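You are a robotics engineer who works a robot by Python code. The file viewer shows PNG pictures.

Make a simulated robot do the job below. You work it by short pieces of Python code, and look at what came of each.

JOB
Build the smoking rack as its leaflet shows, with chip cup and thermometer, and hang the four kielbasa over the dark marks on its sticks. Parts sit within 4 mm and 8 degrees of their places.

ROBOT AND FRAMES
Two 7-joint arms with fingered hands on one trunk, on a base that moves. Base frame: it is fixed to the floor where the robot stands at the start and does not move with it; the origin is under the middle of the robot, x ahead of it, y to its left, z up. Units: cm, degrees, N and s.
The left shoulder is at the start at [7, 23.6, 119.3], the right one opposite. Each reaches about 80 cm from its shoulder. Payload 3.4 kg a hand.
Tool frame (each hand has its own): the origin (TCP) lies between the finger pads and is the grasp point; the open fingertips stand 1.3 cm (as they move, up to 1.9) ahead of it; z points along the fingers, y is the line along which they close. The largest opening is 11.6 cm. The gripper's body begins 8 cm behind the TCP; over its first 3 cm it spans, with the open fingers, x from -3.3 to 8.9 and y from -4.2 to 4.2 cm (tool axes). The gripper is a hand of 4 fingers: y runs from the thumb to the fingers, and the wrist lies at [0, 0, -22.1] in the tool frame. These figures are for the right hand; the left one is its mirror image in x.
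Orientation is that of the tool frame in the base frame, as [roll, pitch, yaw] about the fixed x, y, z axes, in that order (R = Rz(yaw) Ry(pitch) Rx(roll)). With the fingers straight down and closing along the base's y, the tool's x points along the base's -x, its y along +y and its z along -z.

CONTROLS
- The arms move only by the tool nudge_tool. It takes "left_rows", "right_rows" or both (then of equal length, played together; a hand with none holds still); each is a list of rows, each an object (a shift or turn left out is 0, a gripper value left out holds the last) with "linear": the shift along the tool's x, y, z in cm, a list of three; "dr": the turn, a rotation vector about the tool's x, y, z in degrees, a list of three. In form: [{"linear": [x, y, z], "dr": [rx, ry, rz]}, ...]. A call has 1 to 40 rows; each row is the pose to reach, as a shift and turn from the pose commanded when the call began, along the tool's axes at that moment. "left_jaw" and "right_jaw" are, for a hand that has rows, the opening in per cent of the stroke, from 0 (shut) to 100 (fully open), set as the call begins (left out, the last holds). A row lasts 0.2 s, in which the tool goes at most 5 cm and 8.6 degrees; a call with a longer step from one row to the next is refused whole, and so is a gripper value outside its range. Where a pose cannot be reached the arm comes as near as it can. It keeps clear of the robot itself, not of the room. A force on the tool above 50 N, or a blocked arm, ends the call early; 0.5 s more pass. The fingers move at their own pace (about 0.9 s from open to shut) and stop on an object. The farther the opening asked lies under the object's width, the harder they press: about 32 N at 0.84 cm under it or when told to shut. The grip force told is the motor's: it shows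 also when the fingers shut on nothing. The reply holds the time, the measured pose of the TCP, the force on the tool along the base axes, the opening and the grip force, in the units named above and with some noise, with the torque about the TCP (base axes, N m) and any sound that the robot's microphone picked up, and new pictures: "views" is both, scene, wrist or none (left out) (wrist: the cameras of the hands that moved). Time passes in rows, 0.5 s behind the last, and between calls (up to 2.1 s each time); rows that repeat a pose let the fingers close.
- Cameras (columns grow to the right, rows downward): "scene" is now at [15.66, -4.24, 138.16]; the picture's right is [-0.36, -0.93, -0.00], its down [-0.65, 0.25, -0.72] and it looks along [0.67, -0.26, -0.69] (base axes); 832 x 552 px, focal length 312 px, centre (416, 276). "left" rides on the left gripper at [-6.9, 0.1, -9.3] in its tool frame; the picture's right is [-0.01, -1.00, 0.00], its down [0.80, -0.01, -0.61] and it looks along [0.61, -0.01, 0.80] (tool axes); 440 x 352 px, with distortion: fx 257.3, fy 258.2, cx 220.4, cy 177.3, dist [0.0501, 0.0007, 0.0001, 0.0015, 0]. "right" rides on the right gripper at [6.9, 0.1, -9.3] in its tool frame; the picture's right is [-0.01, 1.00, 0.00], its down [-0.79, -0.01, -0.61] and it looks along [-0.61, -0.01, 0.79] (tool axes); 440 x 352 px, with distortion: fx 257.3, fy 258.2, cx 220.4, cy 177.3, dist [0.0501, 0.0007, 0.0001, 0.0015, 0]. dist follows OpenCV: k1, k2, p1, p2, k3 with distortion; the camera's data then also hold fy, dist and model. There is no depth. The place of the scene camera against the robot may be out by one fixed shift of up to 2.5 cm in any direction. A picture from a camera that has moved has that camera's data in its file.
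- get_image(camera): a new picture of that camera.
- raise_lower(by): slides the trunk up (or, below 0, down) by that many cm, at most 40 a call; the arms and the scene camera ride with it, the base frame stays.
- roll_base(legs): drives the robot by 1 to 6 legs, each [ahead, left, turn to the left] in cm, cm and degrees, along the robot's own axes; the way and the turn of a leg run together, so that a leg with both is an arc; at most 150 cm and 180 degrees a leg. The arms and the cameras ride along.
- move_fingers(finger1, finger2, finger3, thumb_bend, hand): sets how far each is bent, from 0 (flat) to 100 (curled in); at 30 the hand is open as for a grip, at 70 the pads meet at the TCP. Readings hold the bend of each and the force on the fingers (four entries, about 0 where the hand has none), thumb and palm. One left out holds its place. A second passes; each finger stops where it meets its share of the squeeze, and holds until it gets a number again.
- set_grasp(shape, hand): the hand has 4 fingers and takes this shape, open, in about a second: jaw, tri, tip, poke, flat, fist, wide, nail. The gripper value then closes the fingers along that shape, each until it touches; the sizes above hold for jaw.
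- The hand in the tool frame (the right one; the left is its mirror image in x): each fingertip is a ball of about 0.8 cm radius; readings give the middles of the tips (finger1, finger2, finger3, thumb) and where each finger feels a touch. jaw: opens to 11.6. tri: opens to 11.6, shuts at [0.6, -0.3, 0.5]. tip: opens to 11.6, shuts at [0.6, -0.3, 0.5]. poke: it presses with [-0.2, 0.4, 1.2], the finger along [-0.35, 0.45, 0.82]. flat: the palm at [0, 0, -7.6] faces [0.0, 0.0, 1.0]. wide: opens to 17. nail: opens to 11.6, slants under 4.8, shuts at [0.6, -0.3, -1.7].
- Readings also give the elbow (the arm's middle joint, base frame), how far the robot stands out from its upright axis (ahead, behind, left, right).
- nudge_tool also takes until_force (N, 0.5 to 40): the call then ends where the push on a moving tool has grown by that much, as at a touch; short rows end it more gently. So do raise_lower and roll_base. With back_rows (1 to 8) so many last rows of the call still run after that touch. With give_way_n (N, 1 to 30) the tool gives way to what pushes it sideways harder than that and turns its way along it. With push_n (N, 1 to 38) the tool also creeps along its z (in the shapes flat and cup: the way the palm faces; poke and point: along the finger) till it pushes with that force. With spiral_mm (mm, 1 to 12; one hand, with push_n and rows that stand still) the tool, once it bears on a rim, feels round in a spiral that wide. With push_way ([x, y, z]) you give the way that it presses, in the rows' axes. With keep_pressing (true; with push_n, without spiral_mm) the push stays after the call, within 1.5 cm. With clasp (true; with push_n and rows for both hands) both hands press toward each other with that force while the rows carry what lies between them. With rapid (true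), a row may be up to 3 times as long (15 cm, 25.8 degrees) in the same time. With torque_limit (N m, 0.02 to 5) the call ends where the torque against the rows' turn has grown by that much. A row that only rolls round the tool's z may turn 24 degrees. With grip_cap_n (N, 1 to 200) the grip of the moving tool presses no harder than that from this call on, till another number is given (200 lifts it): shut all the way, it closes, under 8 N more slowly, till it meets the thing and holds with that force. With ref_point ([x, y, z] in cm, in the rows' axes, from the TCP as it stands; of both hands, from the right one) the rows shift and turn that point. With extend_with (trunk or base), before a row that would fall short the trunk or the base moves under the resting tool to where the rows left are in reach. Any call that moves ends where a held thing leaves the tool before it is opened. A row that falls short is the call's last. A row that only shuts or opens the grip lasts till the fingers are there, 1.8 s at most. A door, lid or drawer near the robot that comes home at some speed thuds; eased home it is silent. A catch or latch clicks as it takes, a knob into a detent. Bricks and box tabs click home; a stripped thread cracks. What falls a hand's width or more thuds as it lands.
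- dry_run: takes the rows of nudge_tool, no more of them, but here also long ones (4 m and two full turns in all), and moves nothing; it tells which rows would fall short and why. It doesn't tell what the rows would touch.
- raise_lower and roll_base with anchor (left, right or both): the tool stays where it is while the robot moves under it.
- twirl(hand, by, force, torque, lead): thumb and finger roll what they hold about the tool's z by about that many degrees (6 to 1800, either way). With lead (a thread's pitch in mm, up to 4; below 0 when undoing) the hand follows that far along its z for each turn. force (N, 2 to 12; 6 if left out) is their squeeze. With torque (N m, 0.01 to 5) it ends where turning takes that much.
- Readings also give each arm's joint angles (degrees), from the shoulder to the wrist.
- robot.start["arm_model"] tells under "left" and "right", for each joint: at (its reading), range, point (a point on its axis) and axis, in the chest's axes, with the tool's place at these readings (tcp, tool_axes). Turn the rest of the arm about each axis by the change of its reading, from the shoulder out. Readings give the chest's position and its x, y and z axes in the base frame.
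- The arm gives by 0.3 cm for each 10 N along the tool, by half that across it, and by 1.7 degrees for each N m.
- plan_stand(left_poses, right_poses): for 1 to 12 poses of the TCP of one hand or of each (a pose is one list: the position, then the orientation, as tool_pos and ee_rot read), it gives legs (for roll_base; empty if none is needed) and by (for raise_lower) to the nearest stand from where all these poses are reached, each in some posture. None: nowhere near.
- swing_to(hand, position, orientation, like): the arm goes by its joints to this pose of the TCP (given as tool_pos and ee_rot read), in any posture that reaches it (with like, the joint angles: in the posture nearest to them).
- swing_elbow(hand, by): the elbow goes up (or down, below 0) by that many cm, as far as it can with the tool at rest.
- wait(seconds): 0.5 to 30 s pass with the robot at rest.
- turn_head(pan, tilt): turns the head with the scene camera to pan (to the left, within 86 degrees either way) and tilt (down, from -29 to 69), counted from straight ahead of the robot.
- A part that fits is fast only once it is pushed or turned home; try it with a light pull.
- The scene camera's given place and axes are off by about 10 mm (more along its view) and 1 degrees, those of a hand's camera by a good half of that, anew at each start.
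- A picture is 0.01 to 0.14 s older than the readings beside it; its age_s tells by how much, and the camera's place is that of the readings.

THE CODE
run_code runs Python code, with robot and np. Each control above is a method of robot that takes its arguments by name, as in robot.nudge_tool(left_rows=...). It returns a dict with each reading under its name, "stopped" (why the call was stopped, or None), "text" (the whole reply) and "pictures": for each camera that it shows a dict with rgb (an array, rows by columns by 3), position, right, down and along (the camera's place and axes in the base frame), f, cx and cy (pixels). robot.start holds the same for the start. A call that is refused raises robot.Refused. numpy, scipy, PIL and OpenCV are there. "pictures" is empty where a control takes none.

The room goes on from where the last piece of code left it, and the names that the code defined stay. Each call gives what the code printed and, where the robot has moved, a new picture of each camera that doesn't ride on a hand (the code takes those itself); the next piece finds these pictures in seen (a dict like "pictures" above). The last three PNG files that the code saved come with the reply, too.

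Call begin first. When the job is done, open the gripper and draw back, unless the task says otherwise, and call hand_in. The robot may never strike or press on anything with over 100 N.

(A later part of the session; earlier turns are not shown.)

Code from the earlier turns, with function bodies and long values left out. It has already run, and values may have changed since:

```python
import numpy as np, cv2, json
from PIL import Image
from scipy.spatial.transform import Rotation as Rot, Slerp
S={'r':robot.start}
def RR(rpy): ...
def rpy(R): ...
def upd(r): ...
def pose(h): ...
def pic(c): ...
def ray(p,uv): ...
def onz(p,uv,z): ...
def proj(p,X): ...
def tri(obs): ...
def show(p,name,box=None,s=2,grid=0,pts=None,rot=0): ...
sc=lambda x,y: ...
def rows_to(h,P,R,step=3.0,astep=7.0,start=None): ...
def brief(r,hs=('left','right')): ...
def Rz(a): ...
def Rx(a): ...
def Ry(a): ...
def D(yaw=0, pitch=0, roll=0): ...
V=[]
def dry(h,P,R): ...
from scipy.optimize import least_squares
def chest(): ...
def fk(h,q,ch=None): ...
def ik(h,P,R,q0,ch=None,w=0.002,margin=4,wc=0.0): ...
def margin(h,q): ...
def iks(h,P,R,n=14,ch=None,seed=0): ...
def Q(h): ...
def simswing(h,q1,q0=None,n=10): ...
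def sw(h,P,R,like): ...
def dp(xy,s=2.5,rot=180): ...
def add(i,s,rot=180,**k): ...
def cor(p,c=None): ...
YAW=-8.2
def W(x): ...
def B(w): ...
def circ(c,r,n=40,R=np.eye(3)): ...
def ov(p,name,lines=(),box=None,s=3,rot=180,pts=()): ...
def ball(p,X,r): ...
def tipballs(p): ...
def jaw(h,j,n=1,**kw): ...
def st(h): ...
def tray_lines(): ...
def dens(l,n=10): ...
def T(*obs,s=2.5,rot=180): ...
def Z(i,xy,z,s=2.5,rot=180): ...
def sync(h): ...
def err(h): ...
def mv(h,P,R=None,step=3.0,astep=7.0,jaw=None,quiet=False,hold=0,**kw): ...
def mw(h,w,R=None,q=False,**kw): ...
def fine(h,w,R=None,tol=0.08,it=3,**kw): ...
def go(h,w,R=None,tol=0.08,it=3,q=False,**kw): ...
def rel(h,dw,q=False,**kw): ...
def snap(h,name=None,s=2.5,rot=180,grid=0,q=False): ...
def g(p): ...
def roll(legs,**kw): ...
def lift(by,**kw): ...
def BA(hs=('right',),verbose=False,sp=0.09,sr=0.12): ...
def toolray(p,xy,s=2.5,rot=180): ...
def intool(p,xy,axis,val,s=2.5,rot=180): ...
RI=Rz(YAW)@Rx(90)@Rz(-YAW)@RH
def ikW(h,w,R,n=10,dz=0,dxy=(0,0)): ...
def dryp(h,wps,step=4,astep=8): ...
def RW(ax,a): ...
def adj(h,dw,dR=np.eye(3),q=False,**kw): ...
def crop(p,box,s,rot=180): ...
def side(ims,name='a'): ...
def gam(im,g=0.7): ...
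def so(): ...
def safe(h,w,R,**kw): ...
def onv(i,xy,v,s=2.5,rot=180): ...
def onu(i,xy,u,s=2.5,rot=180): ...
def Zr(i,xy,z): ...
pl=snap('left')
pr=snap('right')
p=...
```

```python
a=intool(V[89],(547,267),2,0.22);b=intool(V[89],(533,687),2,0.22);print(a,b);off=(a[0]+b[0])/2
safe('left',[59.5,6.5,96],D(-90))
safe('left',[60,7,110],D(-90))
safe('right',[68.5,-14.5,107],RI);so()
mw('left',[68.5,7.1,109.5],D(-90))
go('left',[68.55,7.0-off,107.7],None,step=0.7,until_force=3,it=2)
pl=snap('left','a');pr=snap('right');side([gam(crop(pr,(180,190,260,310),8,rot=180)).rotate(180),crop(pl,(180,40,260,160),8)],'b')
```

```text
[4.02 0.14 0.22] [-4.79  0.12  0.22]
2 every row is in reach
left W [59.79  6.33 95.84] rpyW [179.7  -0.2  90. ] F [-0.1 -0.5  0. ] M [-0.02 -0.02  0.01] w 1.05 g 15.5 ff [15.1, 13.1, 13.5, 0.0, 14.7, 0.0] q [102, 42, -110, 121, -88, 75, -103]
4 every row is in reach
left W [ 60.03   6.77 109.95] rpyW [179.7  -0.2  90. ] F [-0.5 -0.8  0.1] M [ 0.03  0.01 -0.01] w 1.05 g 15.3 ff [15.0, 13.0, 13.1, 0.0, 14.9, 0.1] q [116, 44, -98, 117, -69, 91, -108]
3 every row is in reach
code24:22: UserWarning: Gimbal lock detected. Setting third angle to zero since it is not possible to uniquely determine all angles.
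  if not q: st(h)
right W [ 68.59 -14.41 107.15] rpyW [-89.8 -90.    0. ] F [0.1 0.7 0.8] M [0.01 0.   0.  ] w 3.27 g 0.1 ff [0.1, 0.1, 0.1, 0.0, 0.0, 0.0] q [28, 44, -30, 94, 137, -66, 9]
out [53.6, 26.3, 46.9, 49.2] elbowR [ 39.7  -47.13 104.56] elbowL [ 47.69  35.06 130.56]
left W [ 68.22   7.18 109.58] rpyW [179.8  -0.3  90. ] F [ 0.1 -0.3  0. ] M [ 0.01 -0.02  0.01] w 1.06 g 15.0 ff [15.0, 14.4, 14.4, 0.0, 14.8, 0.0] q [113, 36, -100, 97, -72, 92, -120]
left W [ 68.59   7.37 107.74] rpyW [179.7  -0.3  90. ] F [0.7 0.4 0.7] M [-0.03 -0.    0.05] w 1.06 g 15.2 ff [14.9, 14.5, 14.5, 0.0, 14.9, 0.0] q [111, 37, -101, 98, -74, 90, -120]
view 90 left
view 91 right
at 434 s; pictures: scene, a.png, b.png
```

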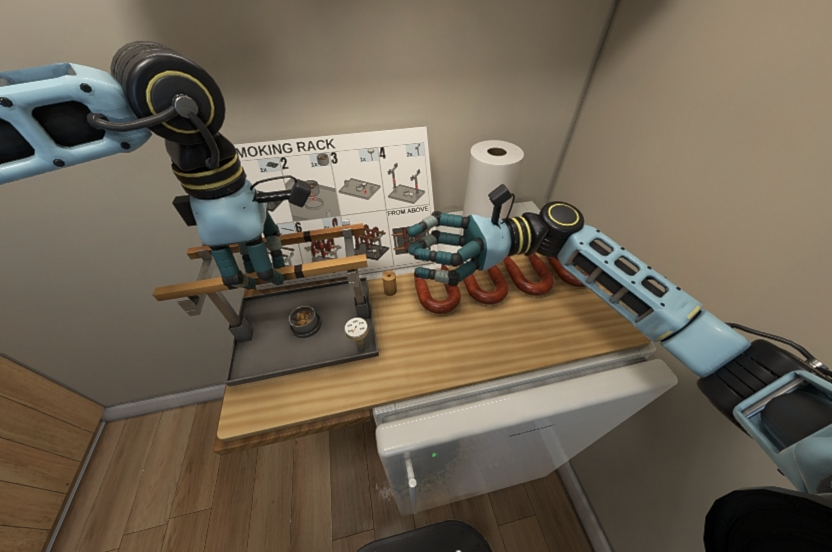

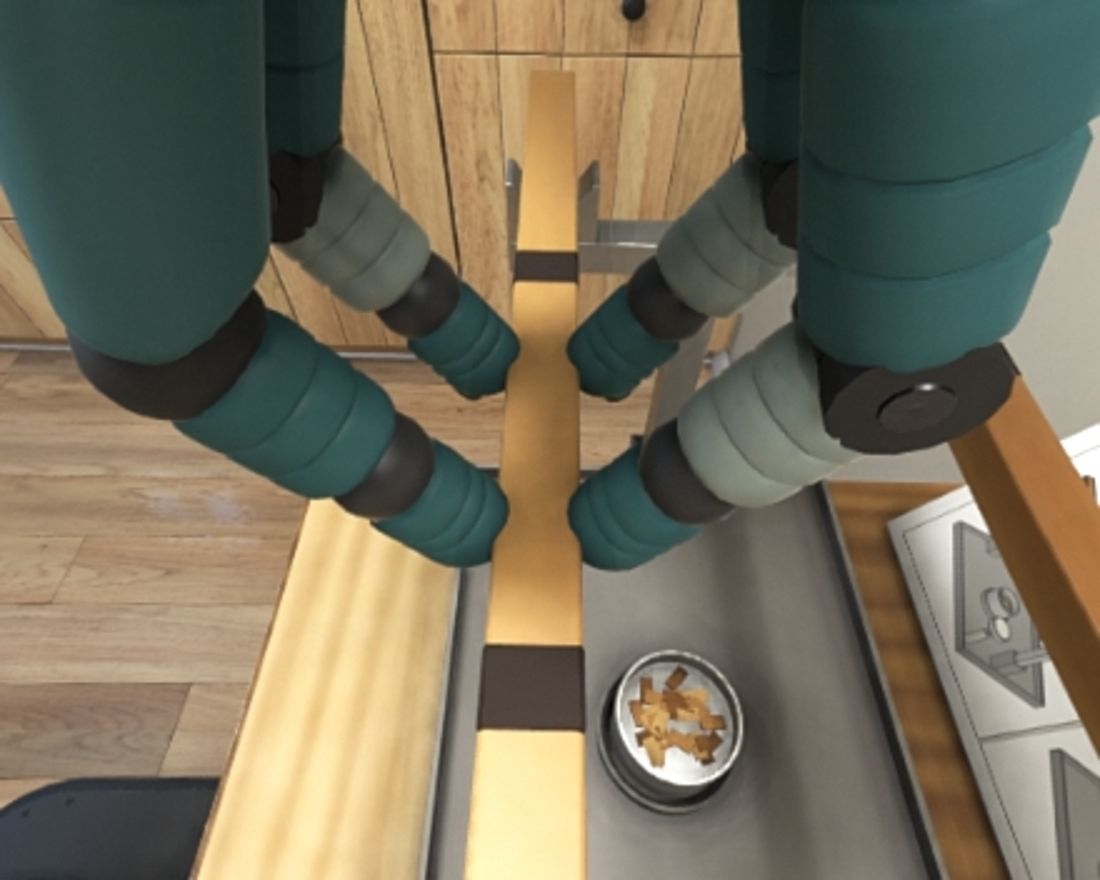

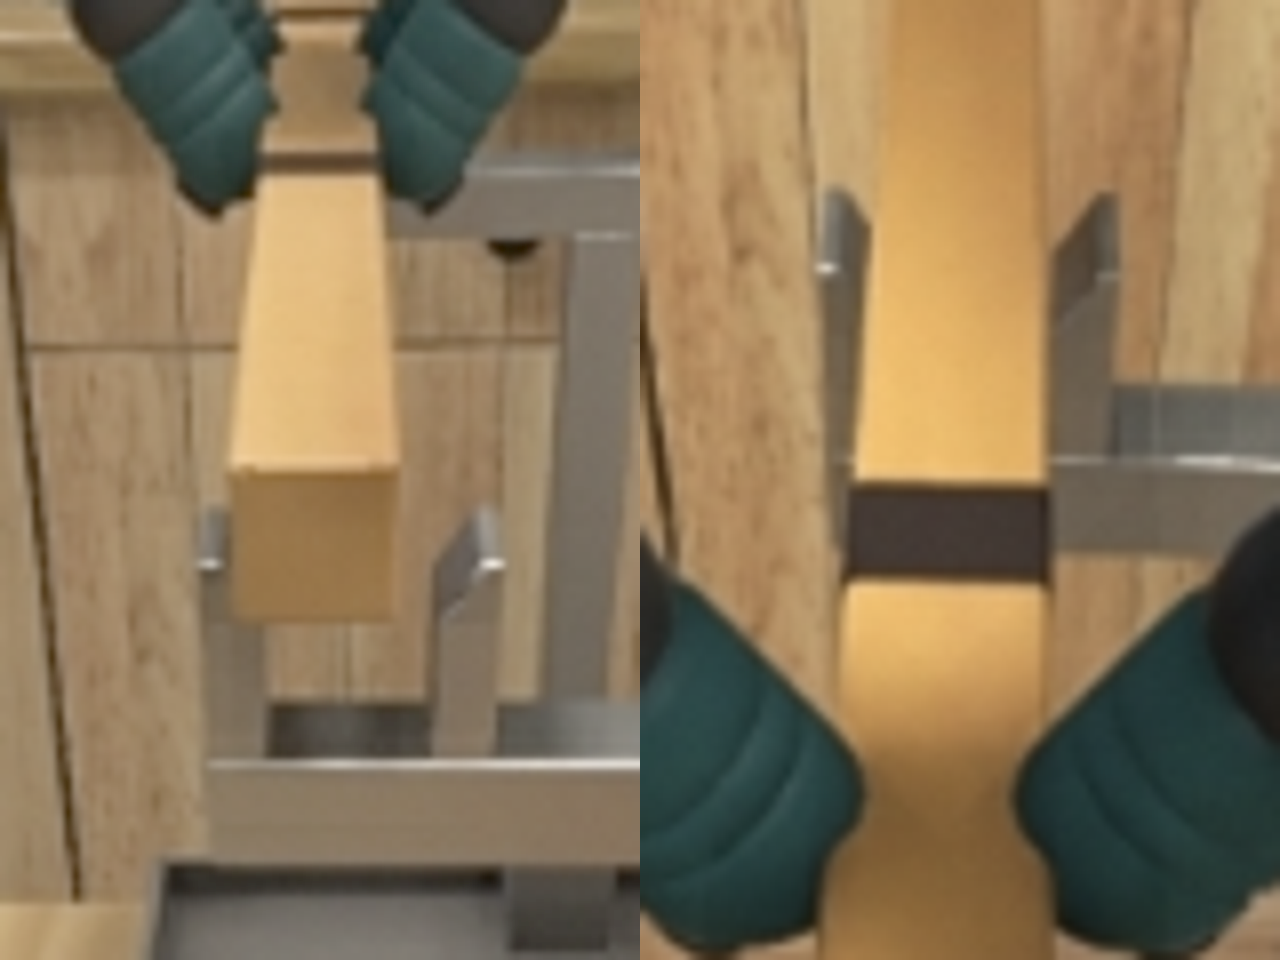

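```python
import warnings;warnings.filterwarnings('ignore')
adj('left',[0.17,0,-0.3],RW('z',0.4),q=True)
r=adj('left',[0,0,-2.8],step=0.15,until_force=3)
pl=snap('left');pr=snap('right');st('left');side([gam(crop(pr,(180,190,260,310),8,rot=180)).rotate(180),crop(pl,(180,20,260,140),8)],'b')
```

```text
RESYNC stopped in row 15 (left hand): the force on the tool changed by as much as was asked; the commanded pose now lies on the row's line, as far along as the tool got [ 0.3  -0.04  0.94  0.4   0.   -0.2 ]
left W [ 69.02   7.34 105.54] rpyW [180.   -0.4  90.2] F [-0.9  0.2  0.7] M [0.03 0.01 0.03] w 1.01 g 14.8 ff [14.2, 13.9, 15.7, 0.1, 13.0, 0.0] q [110, 37, -103, 98, -75, 87, -120]
view 92 left
view 93 right
left W [ 69.02   7.36 105.55] rpyW [180.   -0.4  90.2] F [0.1 0.5 1.1] M [0.06 0.04 0.05] w 1.01 g 15.1 ff [14.2, 14.0, 15.6, 0.0, 12.9, 0.0] q [110, 37, -103, 98, -75, 87, -120]
at 439 s; pictures: scene, b.png
```

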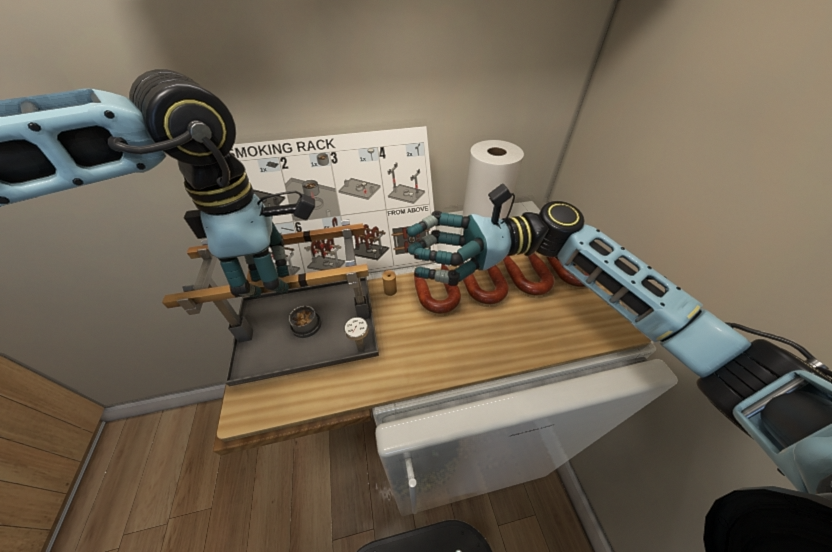

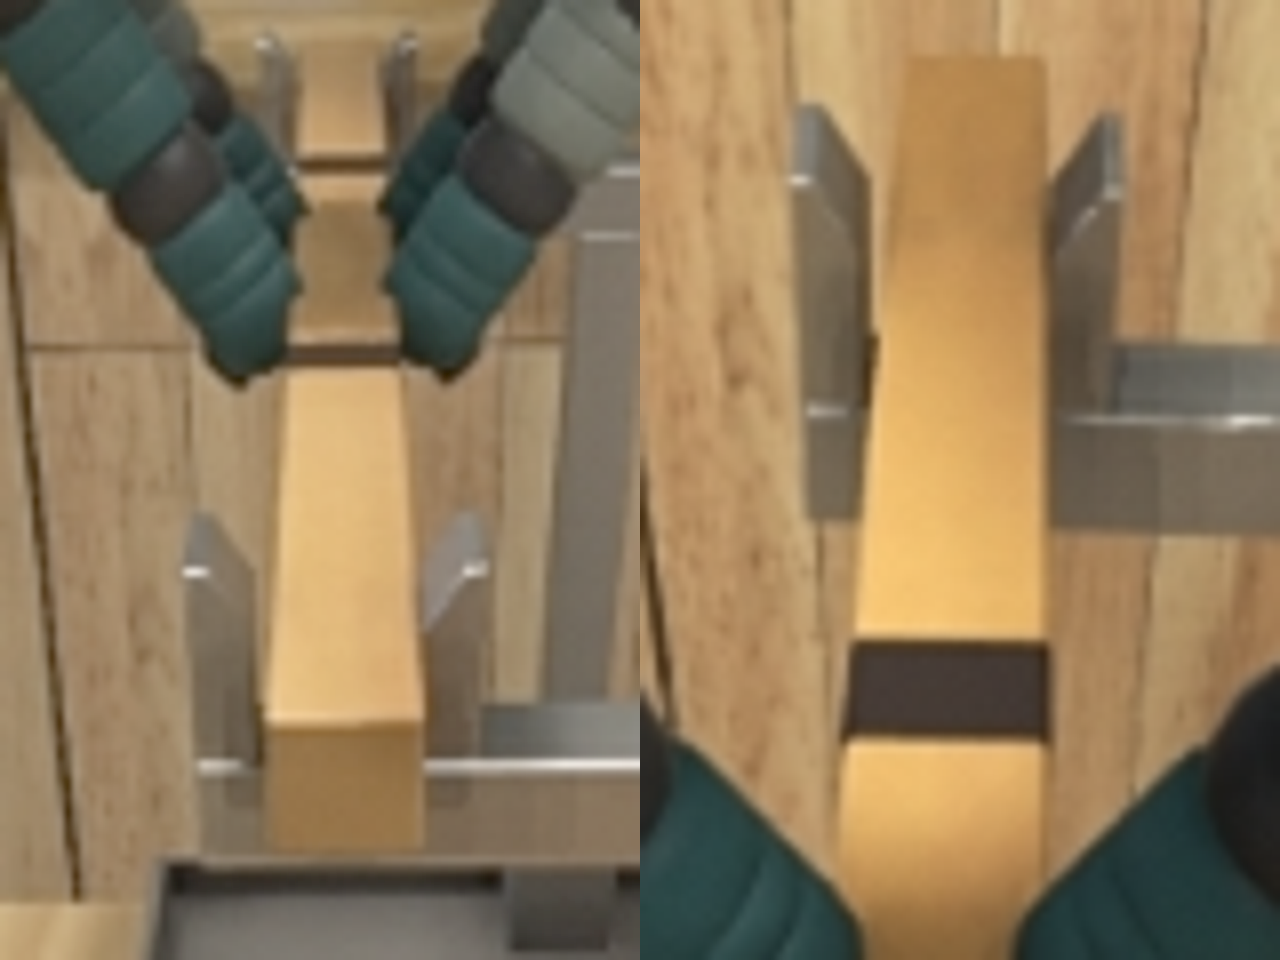

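```python
adj('left',[-0.1,0,0.1],q=True)
r=adj('left',[0,0,-0.8],step=0.1,until_force=5)
pl=snap('left');pr=snap('right');st('left');side([gam(crop(pr,(180,190,260,310),8,rot=180)).rotate(180),crop(pl,(180,20,260,140),8)],'b')
show(pr,'a',s=2.5)
```

```text
RESYNC stopped in row 5 (left hand): the force on the tool changed by as much as was asked; the commanded pose now lies on the row's line, as far along as the tool got [-0.35 -0.08  0.64 -0.1  -0.1  -0.2 ]
left W [ 68.56   7.26 105.48] rpyW [179.9  -0.3  90. ] F [-0.4  0.4  2.5] M [0.01 0.   0.  ] w 1.01 g 14.7 ff [14.4, 14.2, 15.6, 0.0, 13.5, 0.1] q [110, 37, -103, 99, -75, 87, -120]
view 94 left
view 95 right
left W [ 68.54   7.27 105.48] rpyW [179.9  -0.3  90. ] F [0.5 1.8 2.4] M [0.05 0.04 0.03] w 1.01 g 14.6 ff [14.3, 14.2, 15.7, 0.0, 13.6, 0.0] q [110, 37, -103, 99, -75, 87, -120]
at 442 s; pictures: scene, b.png, a.png
```

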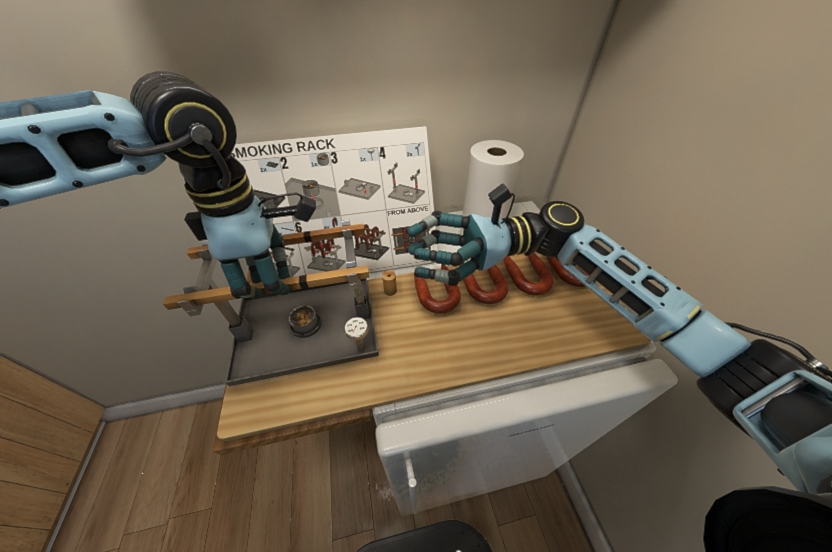

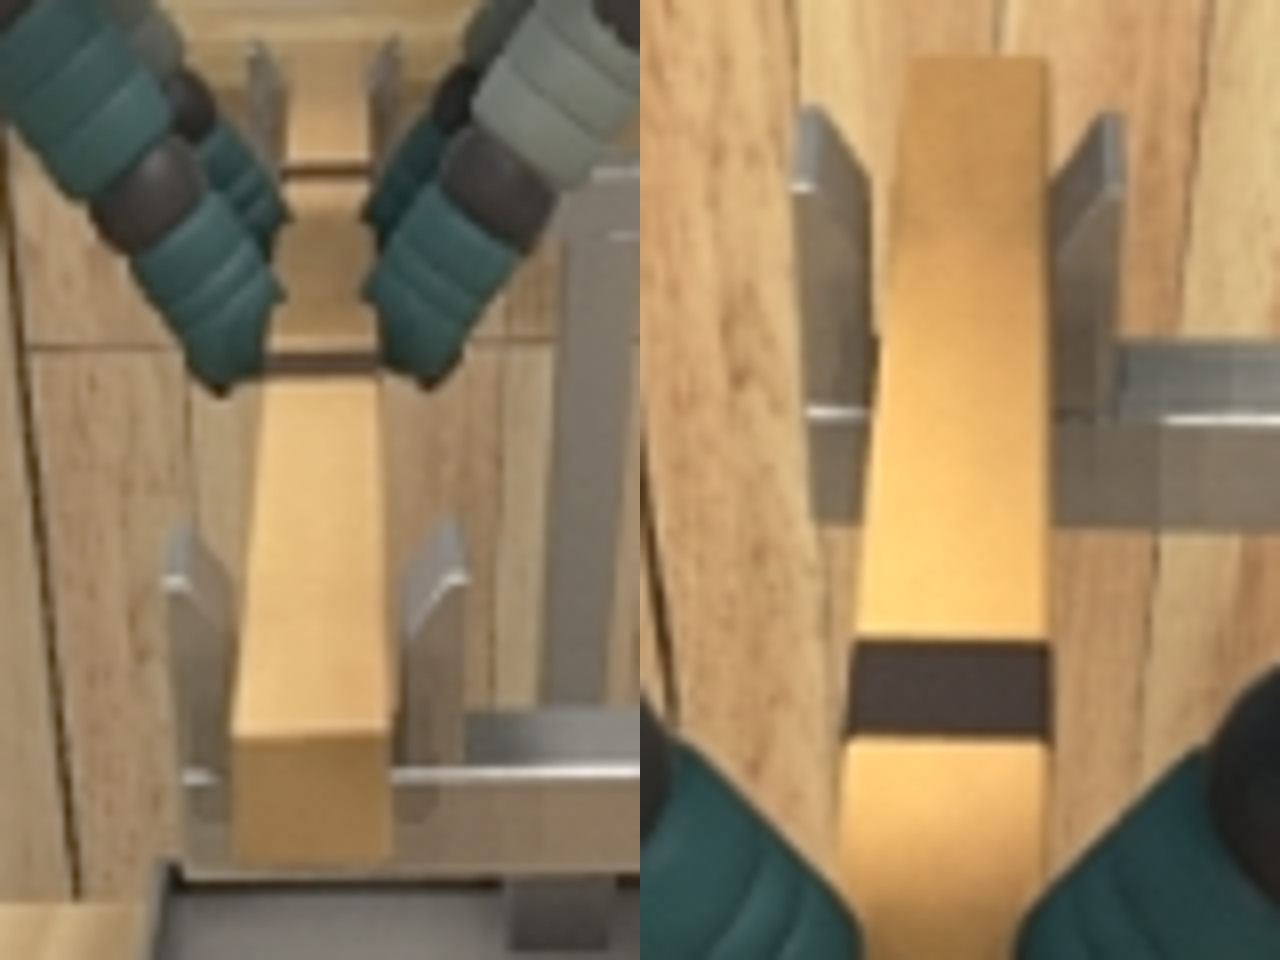

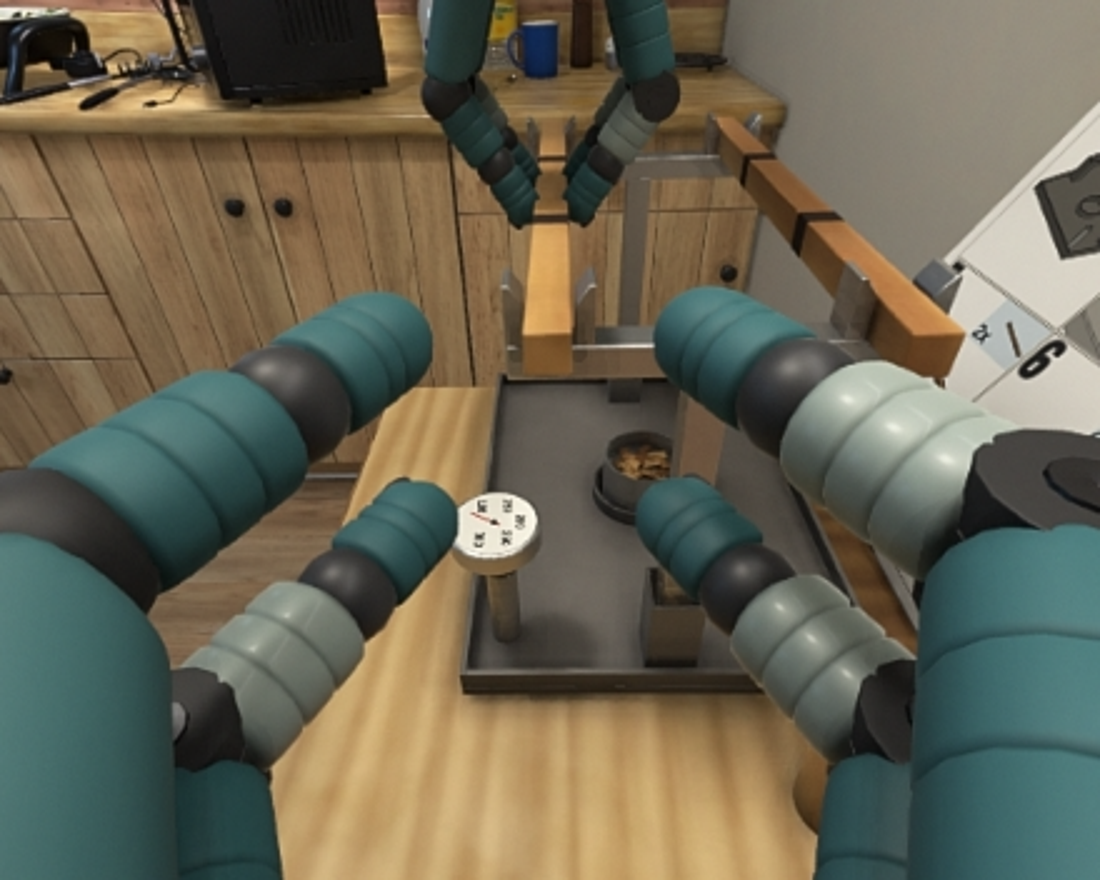

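```python
adj('left',[0.05,0,0.45],q=True)
adj('left',[0,-0.3,0])
r=adj('left',[0,0,-1.0],step=0.1,until_force=3)
pl=snap('left');pr=snap('right');st('left');side([gam(crop(pr,(180,190,260,310),8,rot=180)).rotate(180),crop(pl,(180,20,260,140),8)],'b')
jaw('left',20,4)
rel('left',[0,0,5],step=1.2)
safe('left',[60,14,113],D(0),astep=8)
safe('left',[60,30,113],D(0),astep=8)
safe('right',[66,-18,112],RI)
safe('right',[64,-15,112],D(0,10),astep=8,jaw=100);so()
r=dryp('right',[([62,7,112],D(0,15))])
```

```text
left W [ 68.75   7.12 105.98] rpyW [179.8  -0.2  90.1] F [-0.   0.2  0.6] M [ 0.03 -0.02  0.01] w 1.01 g 14.8 ff [14.1, 14.2, 14.9, 0.0, 13.5, 0.0] q [110, 36, -103, 98, -75, 87, -120]
RESYNC stopped in row 8 (left hand): the force on the tool changed by as much as was asked; the commanded pose now lies on the row's line, as far along as the tool got [ 0.13  0.18  0.53  0.1  -0.1  -0.  ]
left W [ 68.74   7.15 105.46] rpyW [179.8  -0.4  90. ] F [ 0.5 -0.1  0.1] M [0.05 0.02 0.03] w 1.01 g 15.1 ff [14.2, 14.1, 15.2, 0.0, 13.0, 0.0] q [109, 36, -103, 98, -75, 87, -120]
view 96 left
view 97 right
left W [ 68.76   7.13 105.44] rpyW [179.8  -0.4  90. ] F [-1.3 -0.1  0.8] M [0.04 0.01 0.03] w 1.01 g 15.2 ff [14.1, 14.2, 15.4, 0.0, 13.3, 0.0] q [109, 36, -103, 98, -75, 87, -120]
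left W [ 68.83   7.11 110.6 ] rpyW [179.8  -0.3  90.1] F [-0.7 -0.1  0.1] M [ 0.01  0.02 -0.04] w 2.35 g 0.1 ff [0.1, 0.1, 0.0, 0.0, 0.0, 0.0] q [113, 36, -99, 95, -72, 93, -121]
12 every row is in reach
left W [ 60.12  13.95 113.18] rpyW [-179.8   -0.  -179.7] F [-0.2 -0.3  0.2] M [ 0.02 -0.01 -0.02] w 2.35 g 0.1 ff [0.0, 0.0, 0.0, 0.1, 0.1, 0.0] q [128, 56, -107, 118, -64, 94, -30]
4 every row is in reach
left W [ 60.    29.94 113.17] rpyW [-179.8    0.  -179.8] F [-0.4  1.2  0.9] M [-0.04 -0.01  0.01] w 2.35 g 0.0 ff [0.0, 0.1, 0.0, 0.0, 0.1, 0.0] q [128, 80, -105, 114, -75, 107, -54]
2 every row is in reach
right W [ 66.13 -18.04 112.08] rpyW [-89.8 -90.    0. ] F [-0.9  0.4 -0.4] M [ 0.   -0.01  0.01] w 3.27 g 0.1 ff [0.1, 0.0, 0.1, 0.0, 0.0, 0.0] q [25, 53, -23, 103, 142, -67, 14]
16 every row is in reach
right W [ 64.1  -14.94 111.99] rpyW [-180.     9.7 -179.6] F [-0.7  0.3 -0.4] M [ 0.    0.   -0.03] w 11.6 g 0.1 ff [0.0, 0.0, 0.0, 0.0, 0.0, 0.0] q [99, 36, -76, 112, 94, -103, -14]
out [48.4, 26.3, 56.7, 43.8] elbowR [ 51.57 -42.98 125.44] elbowL [ 34.6   44.38 125.56]
6 every row is in reach
at 461 s; pictures: scene, b.png
```

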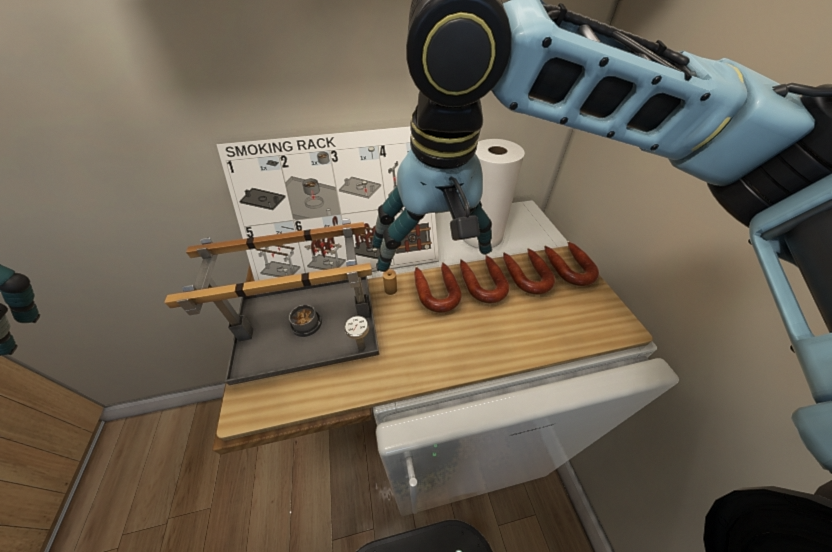

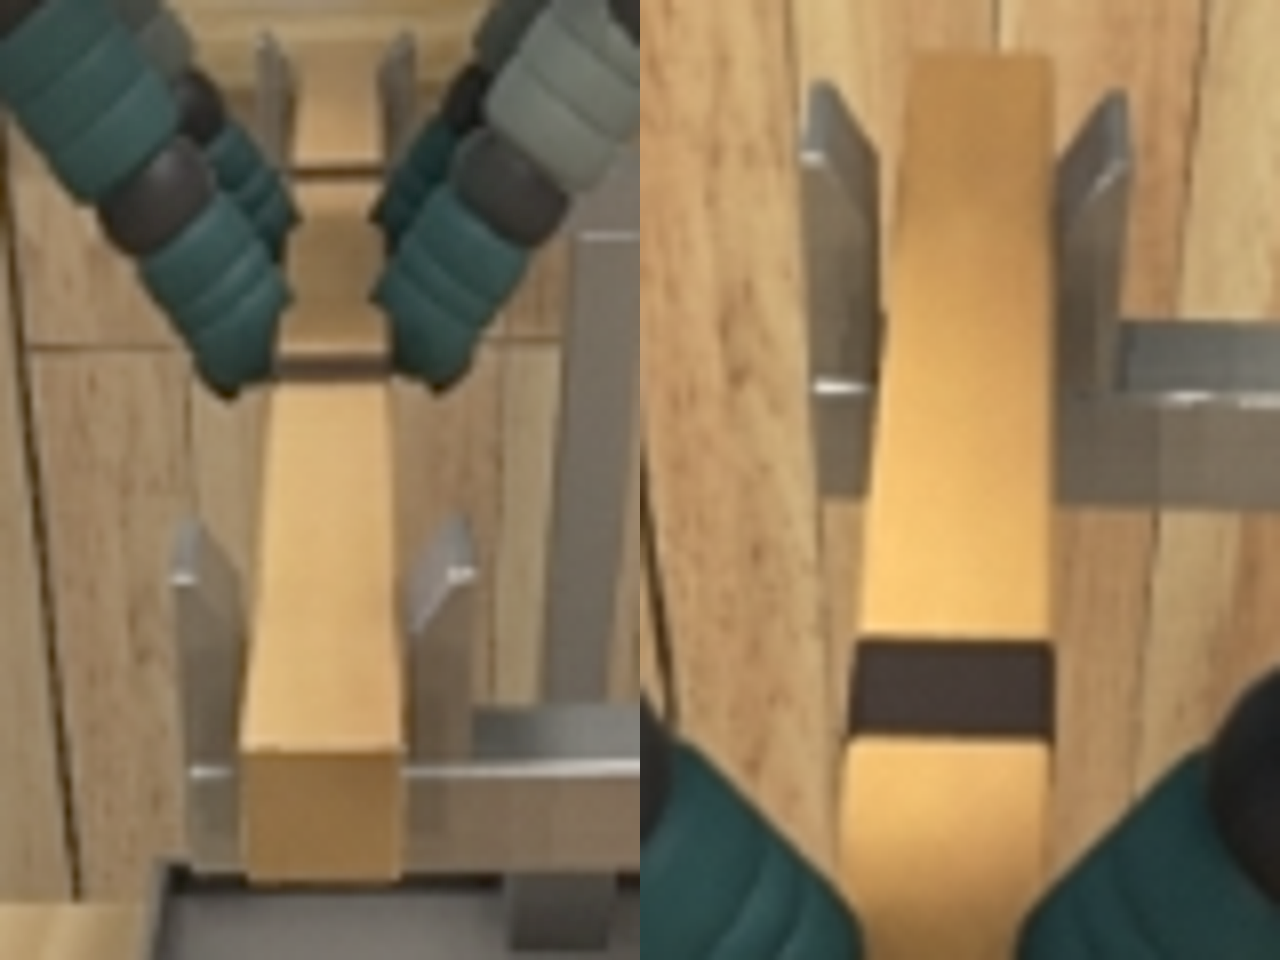

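```python
safe('right',[63,7,113],D(0,0))
p=snap('right');show(p,'a',s=3,rot=180)
safe('right',[64,7,120],D(0,-5))
p=snap('right');show(p,'b',s=3,rot=180)
```

```text
6 every row is in reach
right W [ 63.25   7.12 113.14] rpyW [-179.9    0.  -180. ] F [ 0.2  0.6 -0.2] M [-0.01 -0.03 -0.01] w 11.6 g 0.1 ff [0.1, 0.0, 0.1, 0.1, 0.0, 0.1] q [105, -11, -80, 64, 100, -102, -13]
view 98 right
2 every row is in reach
right W [ 63.96   7.01 120.09] rpyW [-179.8   -5.  -179.9] F [ 0.3  0.2 -0.1] M [-0.01  0.02  0.  ] w 11.6 g 0.0 ff [0.1, 0.0, 0.0, 0.0, 0.1, 0.0] q [114, -19, -79, 42, 108, -110, -24]
view 99 right
at 467 s; pictures: scene, a.png, b.png
```

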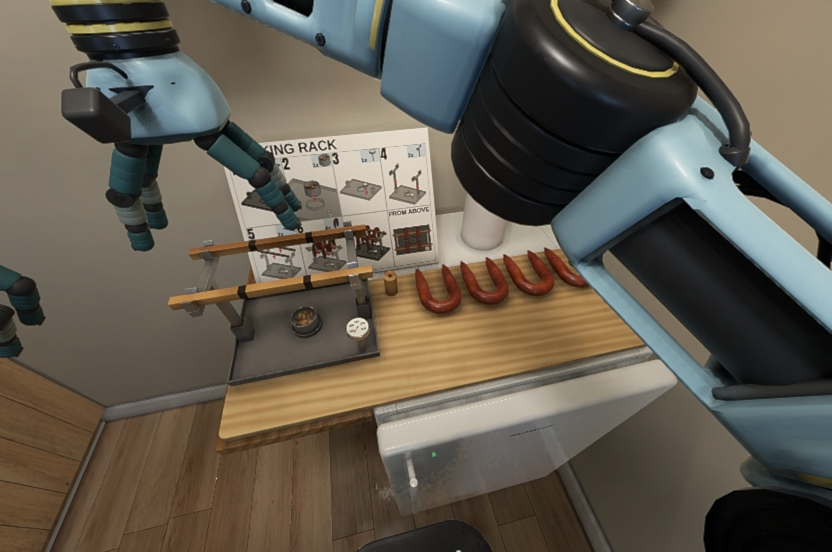

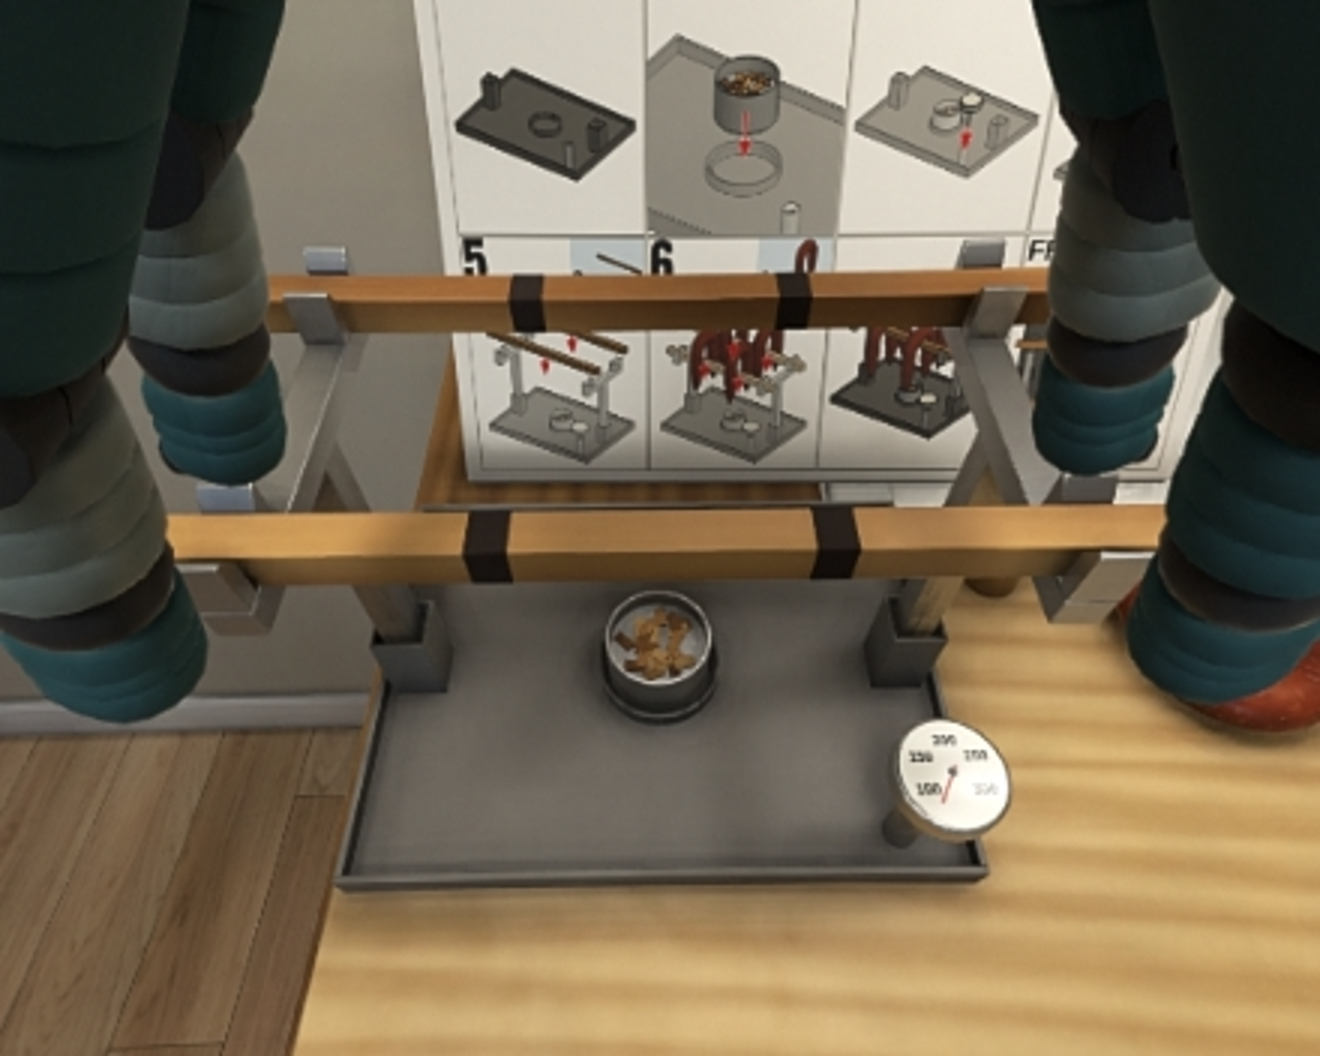

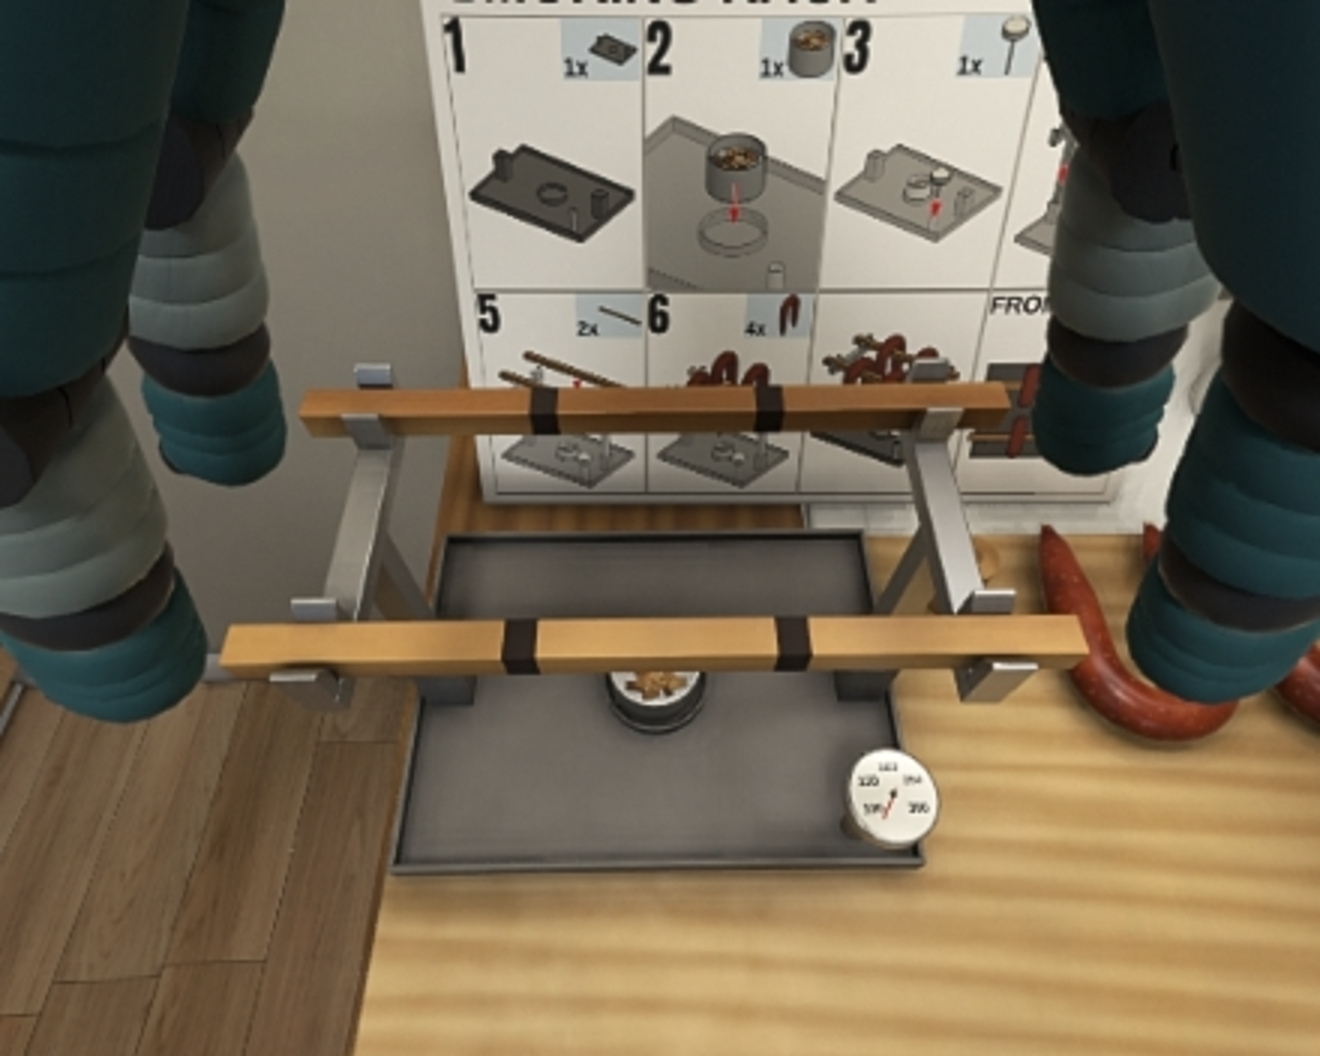

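```python
M={}
for n,a,b in [('FLm',(486,552),(519,657)),('FRm',(839,547),(793,655)),('BLm',(526,300),(543,414)),('BRm',(795,298),(769,412)),('trayFL',(335,878),(391,867)),('trayFR',(989,871),(925,862))]:
    print(n,end=' ');M[n]=T((98,a),(99,b),s=3)
print('ends',Z(99,(221,664),105.25,s=3),Z(99,(1089,652),105.25,s=3),Z(99,(300,416),105.25,s=3),Z(99,(1009,406),105.25,s=3))
print('prongs',[Z(99,xy,105.85,s=3) for xy in [(293,677),(1014,666),(359,416),(944,410)]])
safe('right',[66,-10,113],D(0,0))
safe('right',[69,-24,103],D(0,0));so()
p=snap('right','a')
```

```text
FLm W [ 68.04  11.57 105.19] [0.02, 0.02]
FRm W [ 67.92   2.64 105.39] [0.01, 0.01]
BLm W [ 78.28  11.47 105.19] [0.02, 0.02]
BRm W [ 78.36   2.46 105.11] [0.02, 0.02]
trayFL W [64.31 19.63 89.06] [0.06, 0.06]
trayFR W [64.41 -5.92 88.03] [0.03, 0.03]
ends [ 67.96  20.97 105.25] [ 68.03  -6.95 105.25] [ 78.18  20.88 105.25] [ 78.38  -7.02 105.25]
prongs [array([ 67.24,  18.33, 105.85]), array([ 67.32,  -4.14, 105.85]), array([ 77.67,  18.33, 105.85]), array([ 77.72,  -4.15, 105.85])]
5 every row is in reach
right W [ 65.89 -10.1  113.  ] rpyW [-180.     0.1 -179.8] F [ 0.  -0.3  0.6] M [-0.    0.02  0.01] w 11.6 g 0.0 ff [0.0, 0.0, 0.0, 0.0, 0.0, 0.0] q [107, 23, -86, 92, 106, -100, -20]
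5 every row is in reach
right W [ 68.9  -24.3  103.04] rpyW [-179.9    0.1 -179.7] F [-0.3  0.4 -0.4] M [-0.    0.02  0.01] w 11.6 g 0.0 ff [0.0, 0.1, 0.0, 0.1, 0.0, 0.1] q [100, 47, -94, 101, 97, -91, -36]
out [52.8, 26.3, 56.7, 48.1] elbowR [ 48.36 -47.21 124.43] elbowL [ 34.63  44.33 125.74]
view 100 right
at 472 s; pictures: scene, a.png
```

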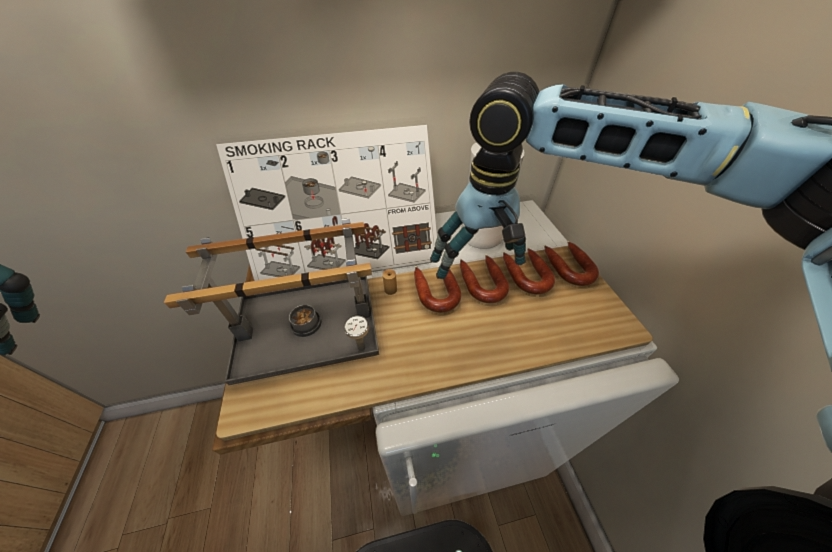

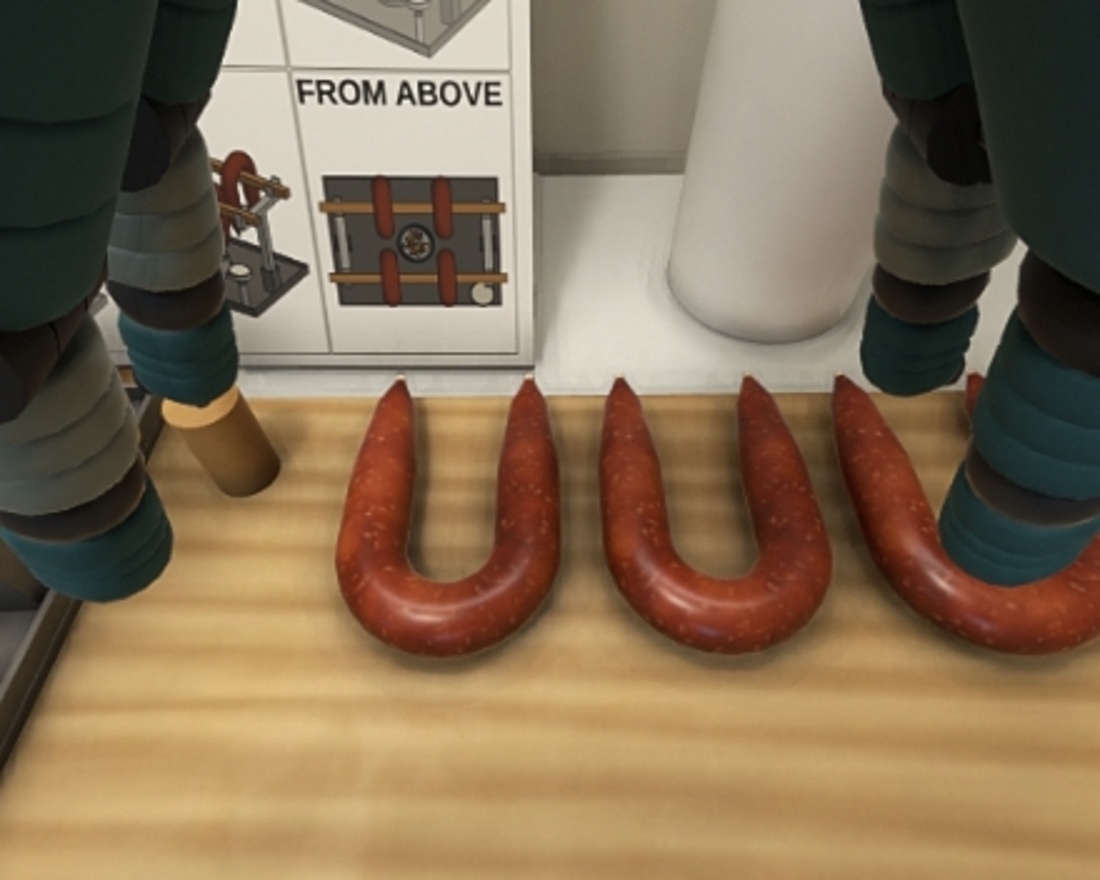

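```python
def redmask(p):
    a=cv2.GaussianBlur(p['rgb'],(0,0),0.6).astype(float);r,g,b=a[...,0],a[...,1],a[...,2]
    m=((r-g)/(r+g+8)>0.27)&((g-b)/(r+8)<0.2)
    m=cv2.morphologyEx(m.astype(np.uint8),cv2.MORPH_CLOSE,np.ones((3,3),np.uint8));m=cv2.morphologyEx(m,cv2.MORPH_OPEN,np.ones((3,3),np.uint8))
    return m
SH=dict(Rc=3.1,r=1.4,L=8.8,t0=4.0,r1=1.0,t1=7.3)
def model(sh=None):
    sh=sh or SH
    th=np.linspace(-np.pi/2,np.pi/2,41)
    arc=np.c_[sh['Rc']*np.sin(th),0*th,sh['Rc']*np.cos(th)]   # x lateral, y normal, z to the apex
    s=np.linspace(0.2,sh['L'],44);rr=np.interp(s,[0,sh['t0'],sh['t1'],sh['L']],[sh['r'],sh['r'],sh['r1'],0.25])
    P=np.vstack([np.c_[-sh['Rc']+0*s,0*s,-s][::-1],arc,np.c_[sh['Rc']+0*s,0*s,-s]])
    return P,np.r_[rr[::-1],[sh['r']]*41,rr]
def rays(p,uv):
    q=cor(p);K=np.array([[p['f'],0,p['cx']],[0,p['fy'],p['cy']],[0,0,1]])
    n=cv2.undistortPoints(np.array(uv,float).reshape(-1,1,2),K,np.array(p['dist']))[:,0]
    d=n[:,:1]*q['right']+n[:,1:]*q['down']+q['along'];return q['position'],d/np.linalg.norm(d,axis=1)[:,None]
def edges(p):
    m=redmask(p);cs,_=cv2.findContours(m,cv2.RETR_EXTERNAL,cv2.CHAIN_APPROX_NONE);pts=[]
    for c in cs:
        if len(c)>40: pts.append(c[:,0])
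    pts=np.vstack(pts);pts=pts[(pts[:,0]>1)&(pts[:,0]<438)&(pts[:,1]>1)&(pts[:,1]<350)]
    return pts
def sres(o,d,C,R,sh=None):
    P,r=model(sh);X=C+P@R.T-o;t=d@X.T
    dist=np.sqrt(np.maximum((X**2).sum(1)[None]-t**2,1e-9))-r[None]
    j=dist.argmin(1);i=np.arange(len(d));return dist[i,j]+0.5*t[i,j]/257
def sfit(views,C,R,free=(0,1,2,3,4,5),shape=False,gates=(0.7,0.35,0.2),prior=None):
    E=[rays(p,edges(p)) for p in views];keys=list(SH) if shape else []
    x=np.r_[np.zeros(6),[SH[k] for k in keys]]
    sig=np.array(prior if prior is not None else [1,1,1,10,10,10],float);sig=np.array([sig[i] if i in free else 1e-3 for i in range(6)])
    def un(x): return C+B(x[:3]),Rot.from_rotvec(B(x[3:6]),degrees=True).as_matrix()@R,(dict(zip(keys,x[6:])) if shape else None)
    for gte in gates:
        sel=[(o,d[np.abs(sres(o,d,*un(x)))<gte]) for o,d in E]
        f=lambda x:np.r_[np.concatenate([sres(o,d,*un(x)) for o,d in sel if len(d)])/0.15,x[:6]/sig]
        s=least_squares(f,x,loss='soft_l1',f_scale=0.5,diff_step=None,x_scale=np.r_[[.1]*3,[1]*3,[.1]*len(keys)],max_nfev=25);x=s.x
    print('n',[len(d) for o,d in sel],'rms',round(float(np.sqrt((s.fun[:-6]**2).mean())*0.15),3),'d',x[:6])
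    c,r,sh=un(x)
    if shape: SH.update(sh);print({k:round(v,2) for k,v in SH.items()})
    return c,r
def sov(p,C,R,s=2.5,rot=180,box=None):
    P,r=model();q=cor(p);X=C+P@R.T;k=4;m=np.zeros((352*k,440*k),np.uint8)
    for x,rr in zip(X,r): cv2.fillConvexPoly(m,((proj(q,ball(p,x,rr))+.5)*k).astype(np.int32),255)
    im=cv2.resize(p['rgb'],(440*k,352*k),interpolation=cv2.INTER_CUBIC);cs,_=cv2.findContours(m,cv2.RETR_LIST,cv2.CHAIN_APPROX_NONE);cv2.drawContours(im,cs,-1,(0,255,0),1)
    im=Image.fromarray(im)
    if rot: im=im.rotate(180)
    if box: im=im.crop([b*k for b in box])
    return im.resize((int(im.width*s/k),int(im.height*s/k)),Image.LANCZOS)
RFLAT=Rz(YAW)@np.array([[0,0,-1],[1,0,0],[0,-1,0]],float)
print(np.linalg.det(RFLAT))
C1,R1=sfit([V[100],V[13],V[1],V[17],V[7]],B([74.9,-20.3,88.0]),RFLAT,free=(0,1,2,5),shape=True);print(W(C1))
sov(V[100],C1,R1,s=3).save('a.png');Image.fromarray(redmask(V[100])*255).rotate(180).save('b.png')
```

```text
0.9999999999999998
n [407, 396, 298, 478, 226] rms 0.09 d [-0.3   0.07  0.15 -0.    0.   -0.17]
{'Rc': np.float64(3.1), 'r': np.float64(1.15), 'L': np.float64(8.07), 't0': np.float64(3.6), 'r1': np.float64(0.74), 't1': np.float64(6.85)}
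[ 74.6  -20.23  88.15]
at 472 s; pictures: a.png, b.png
```

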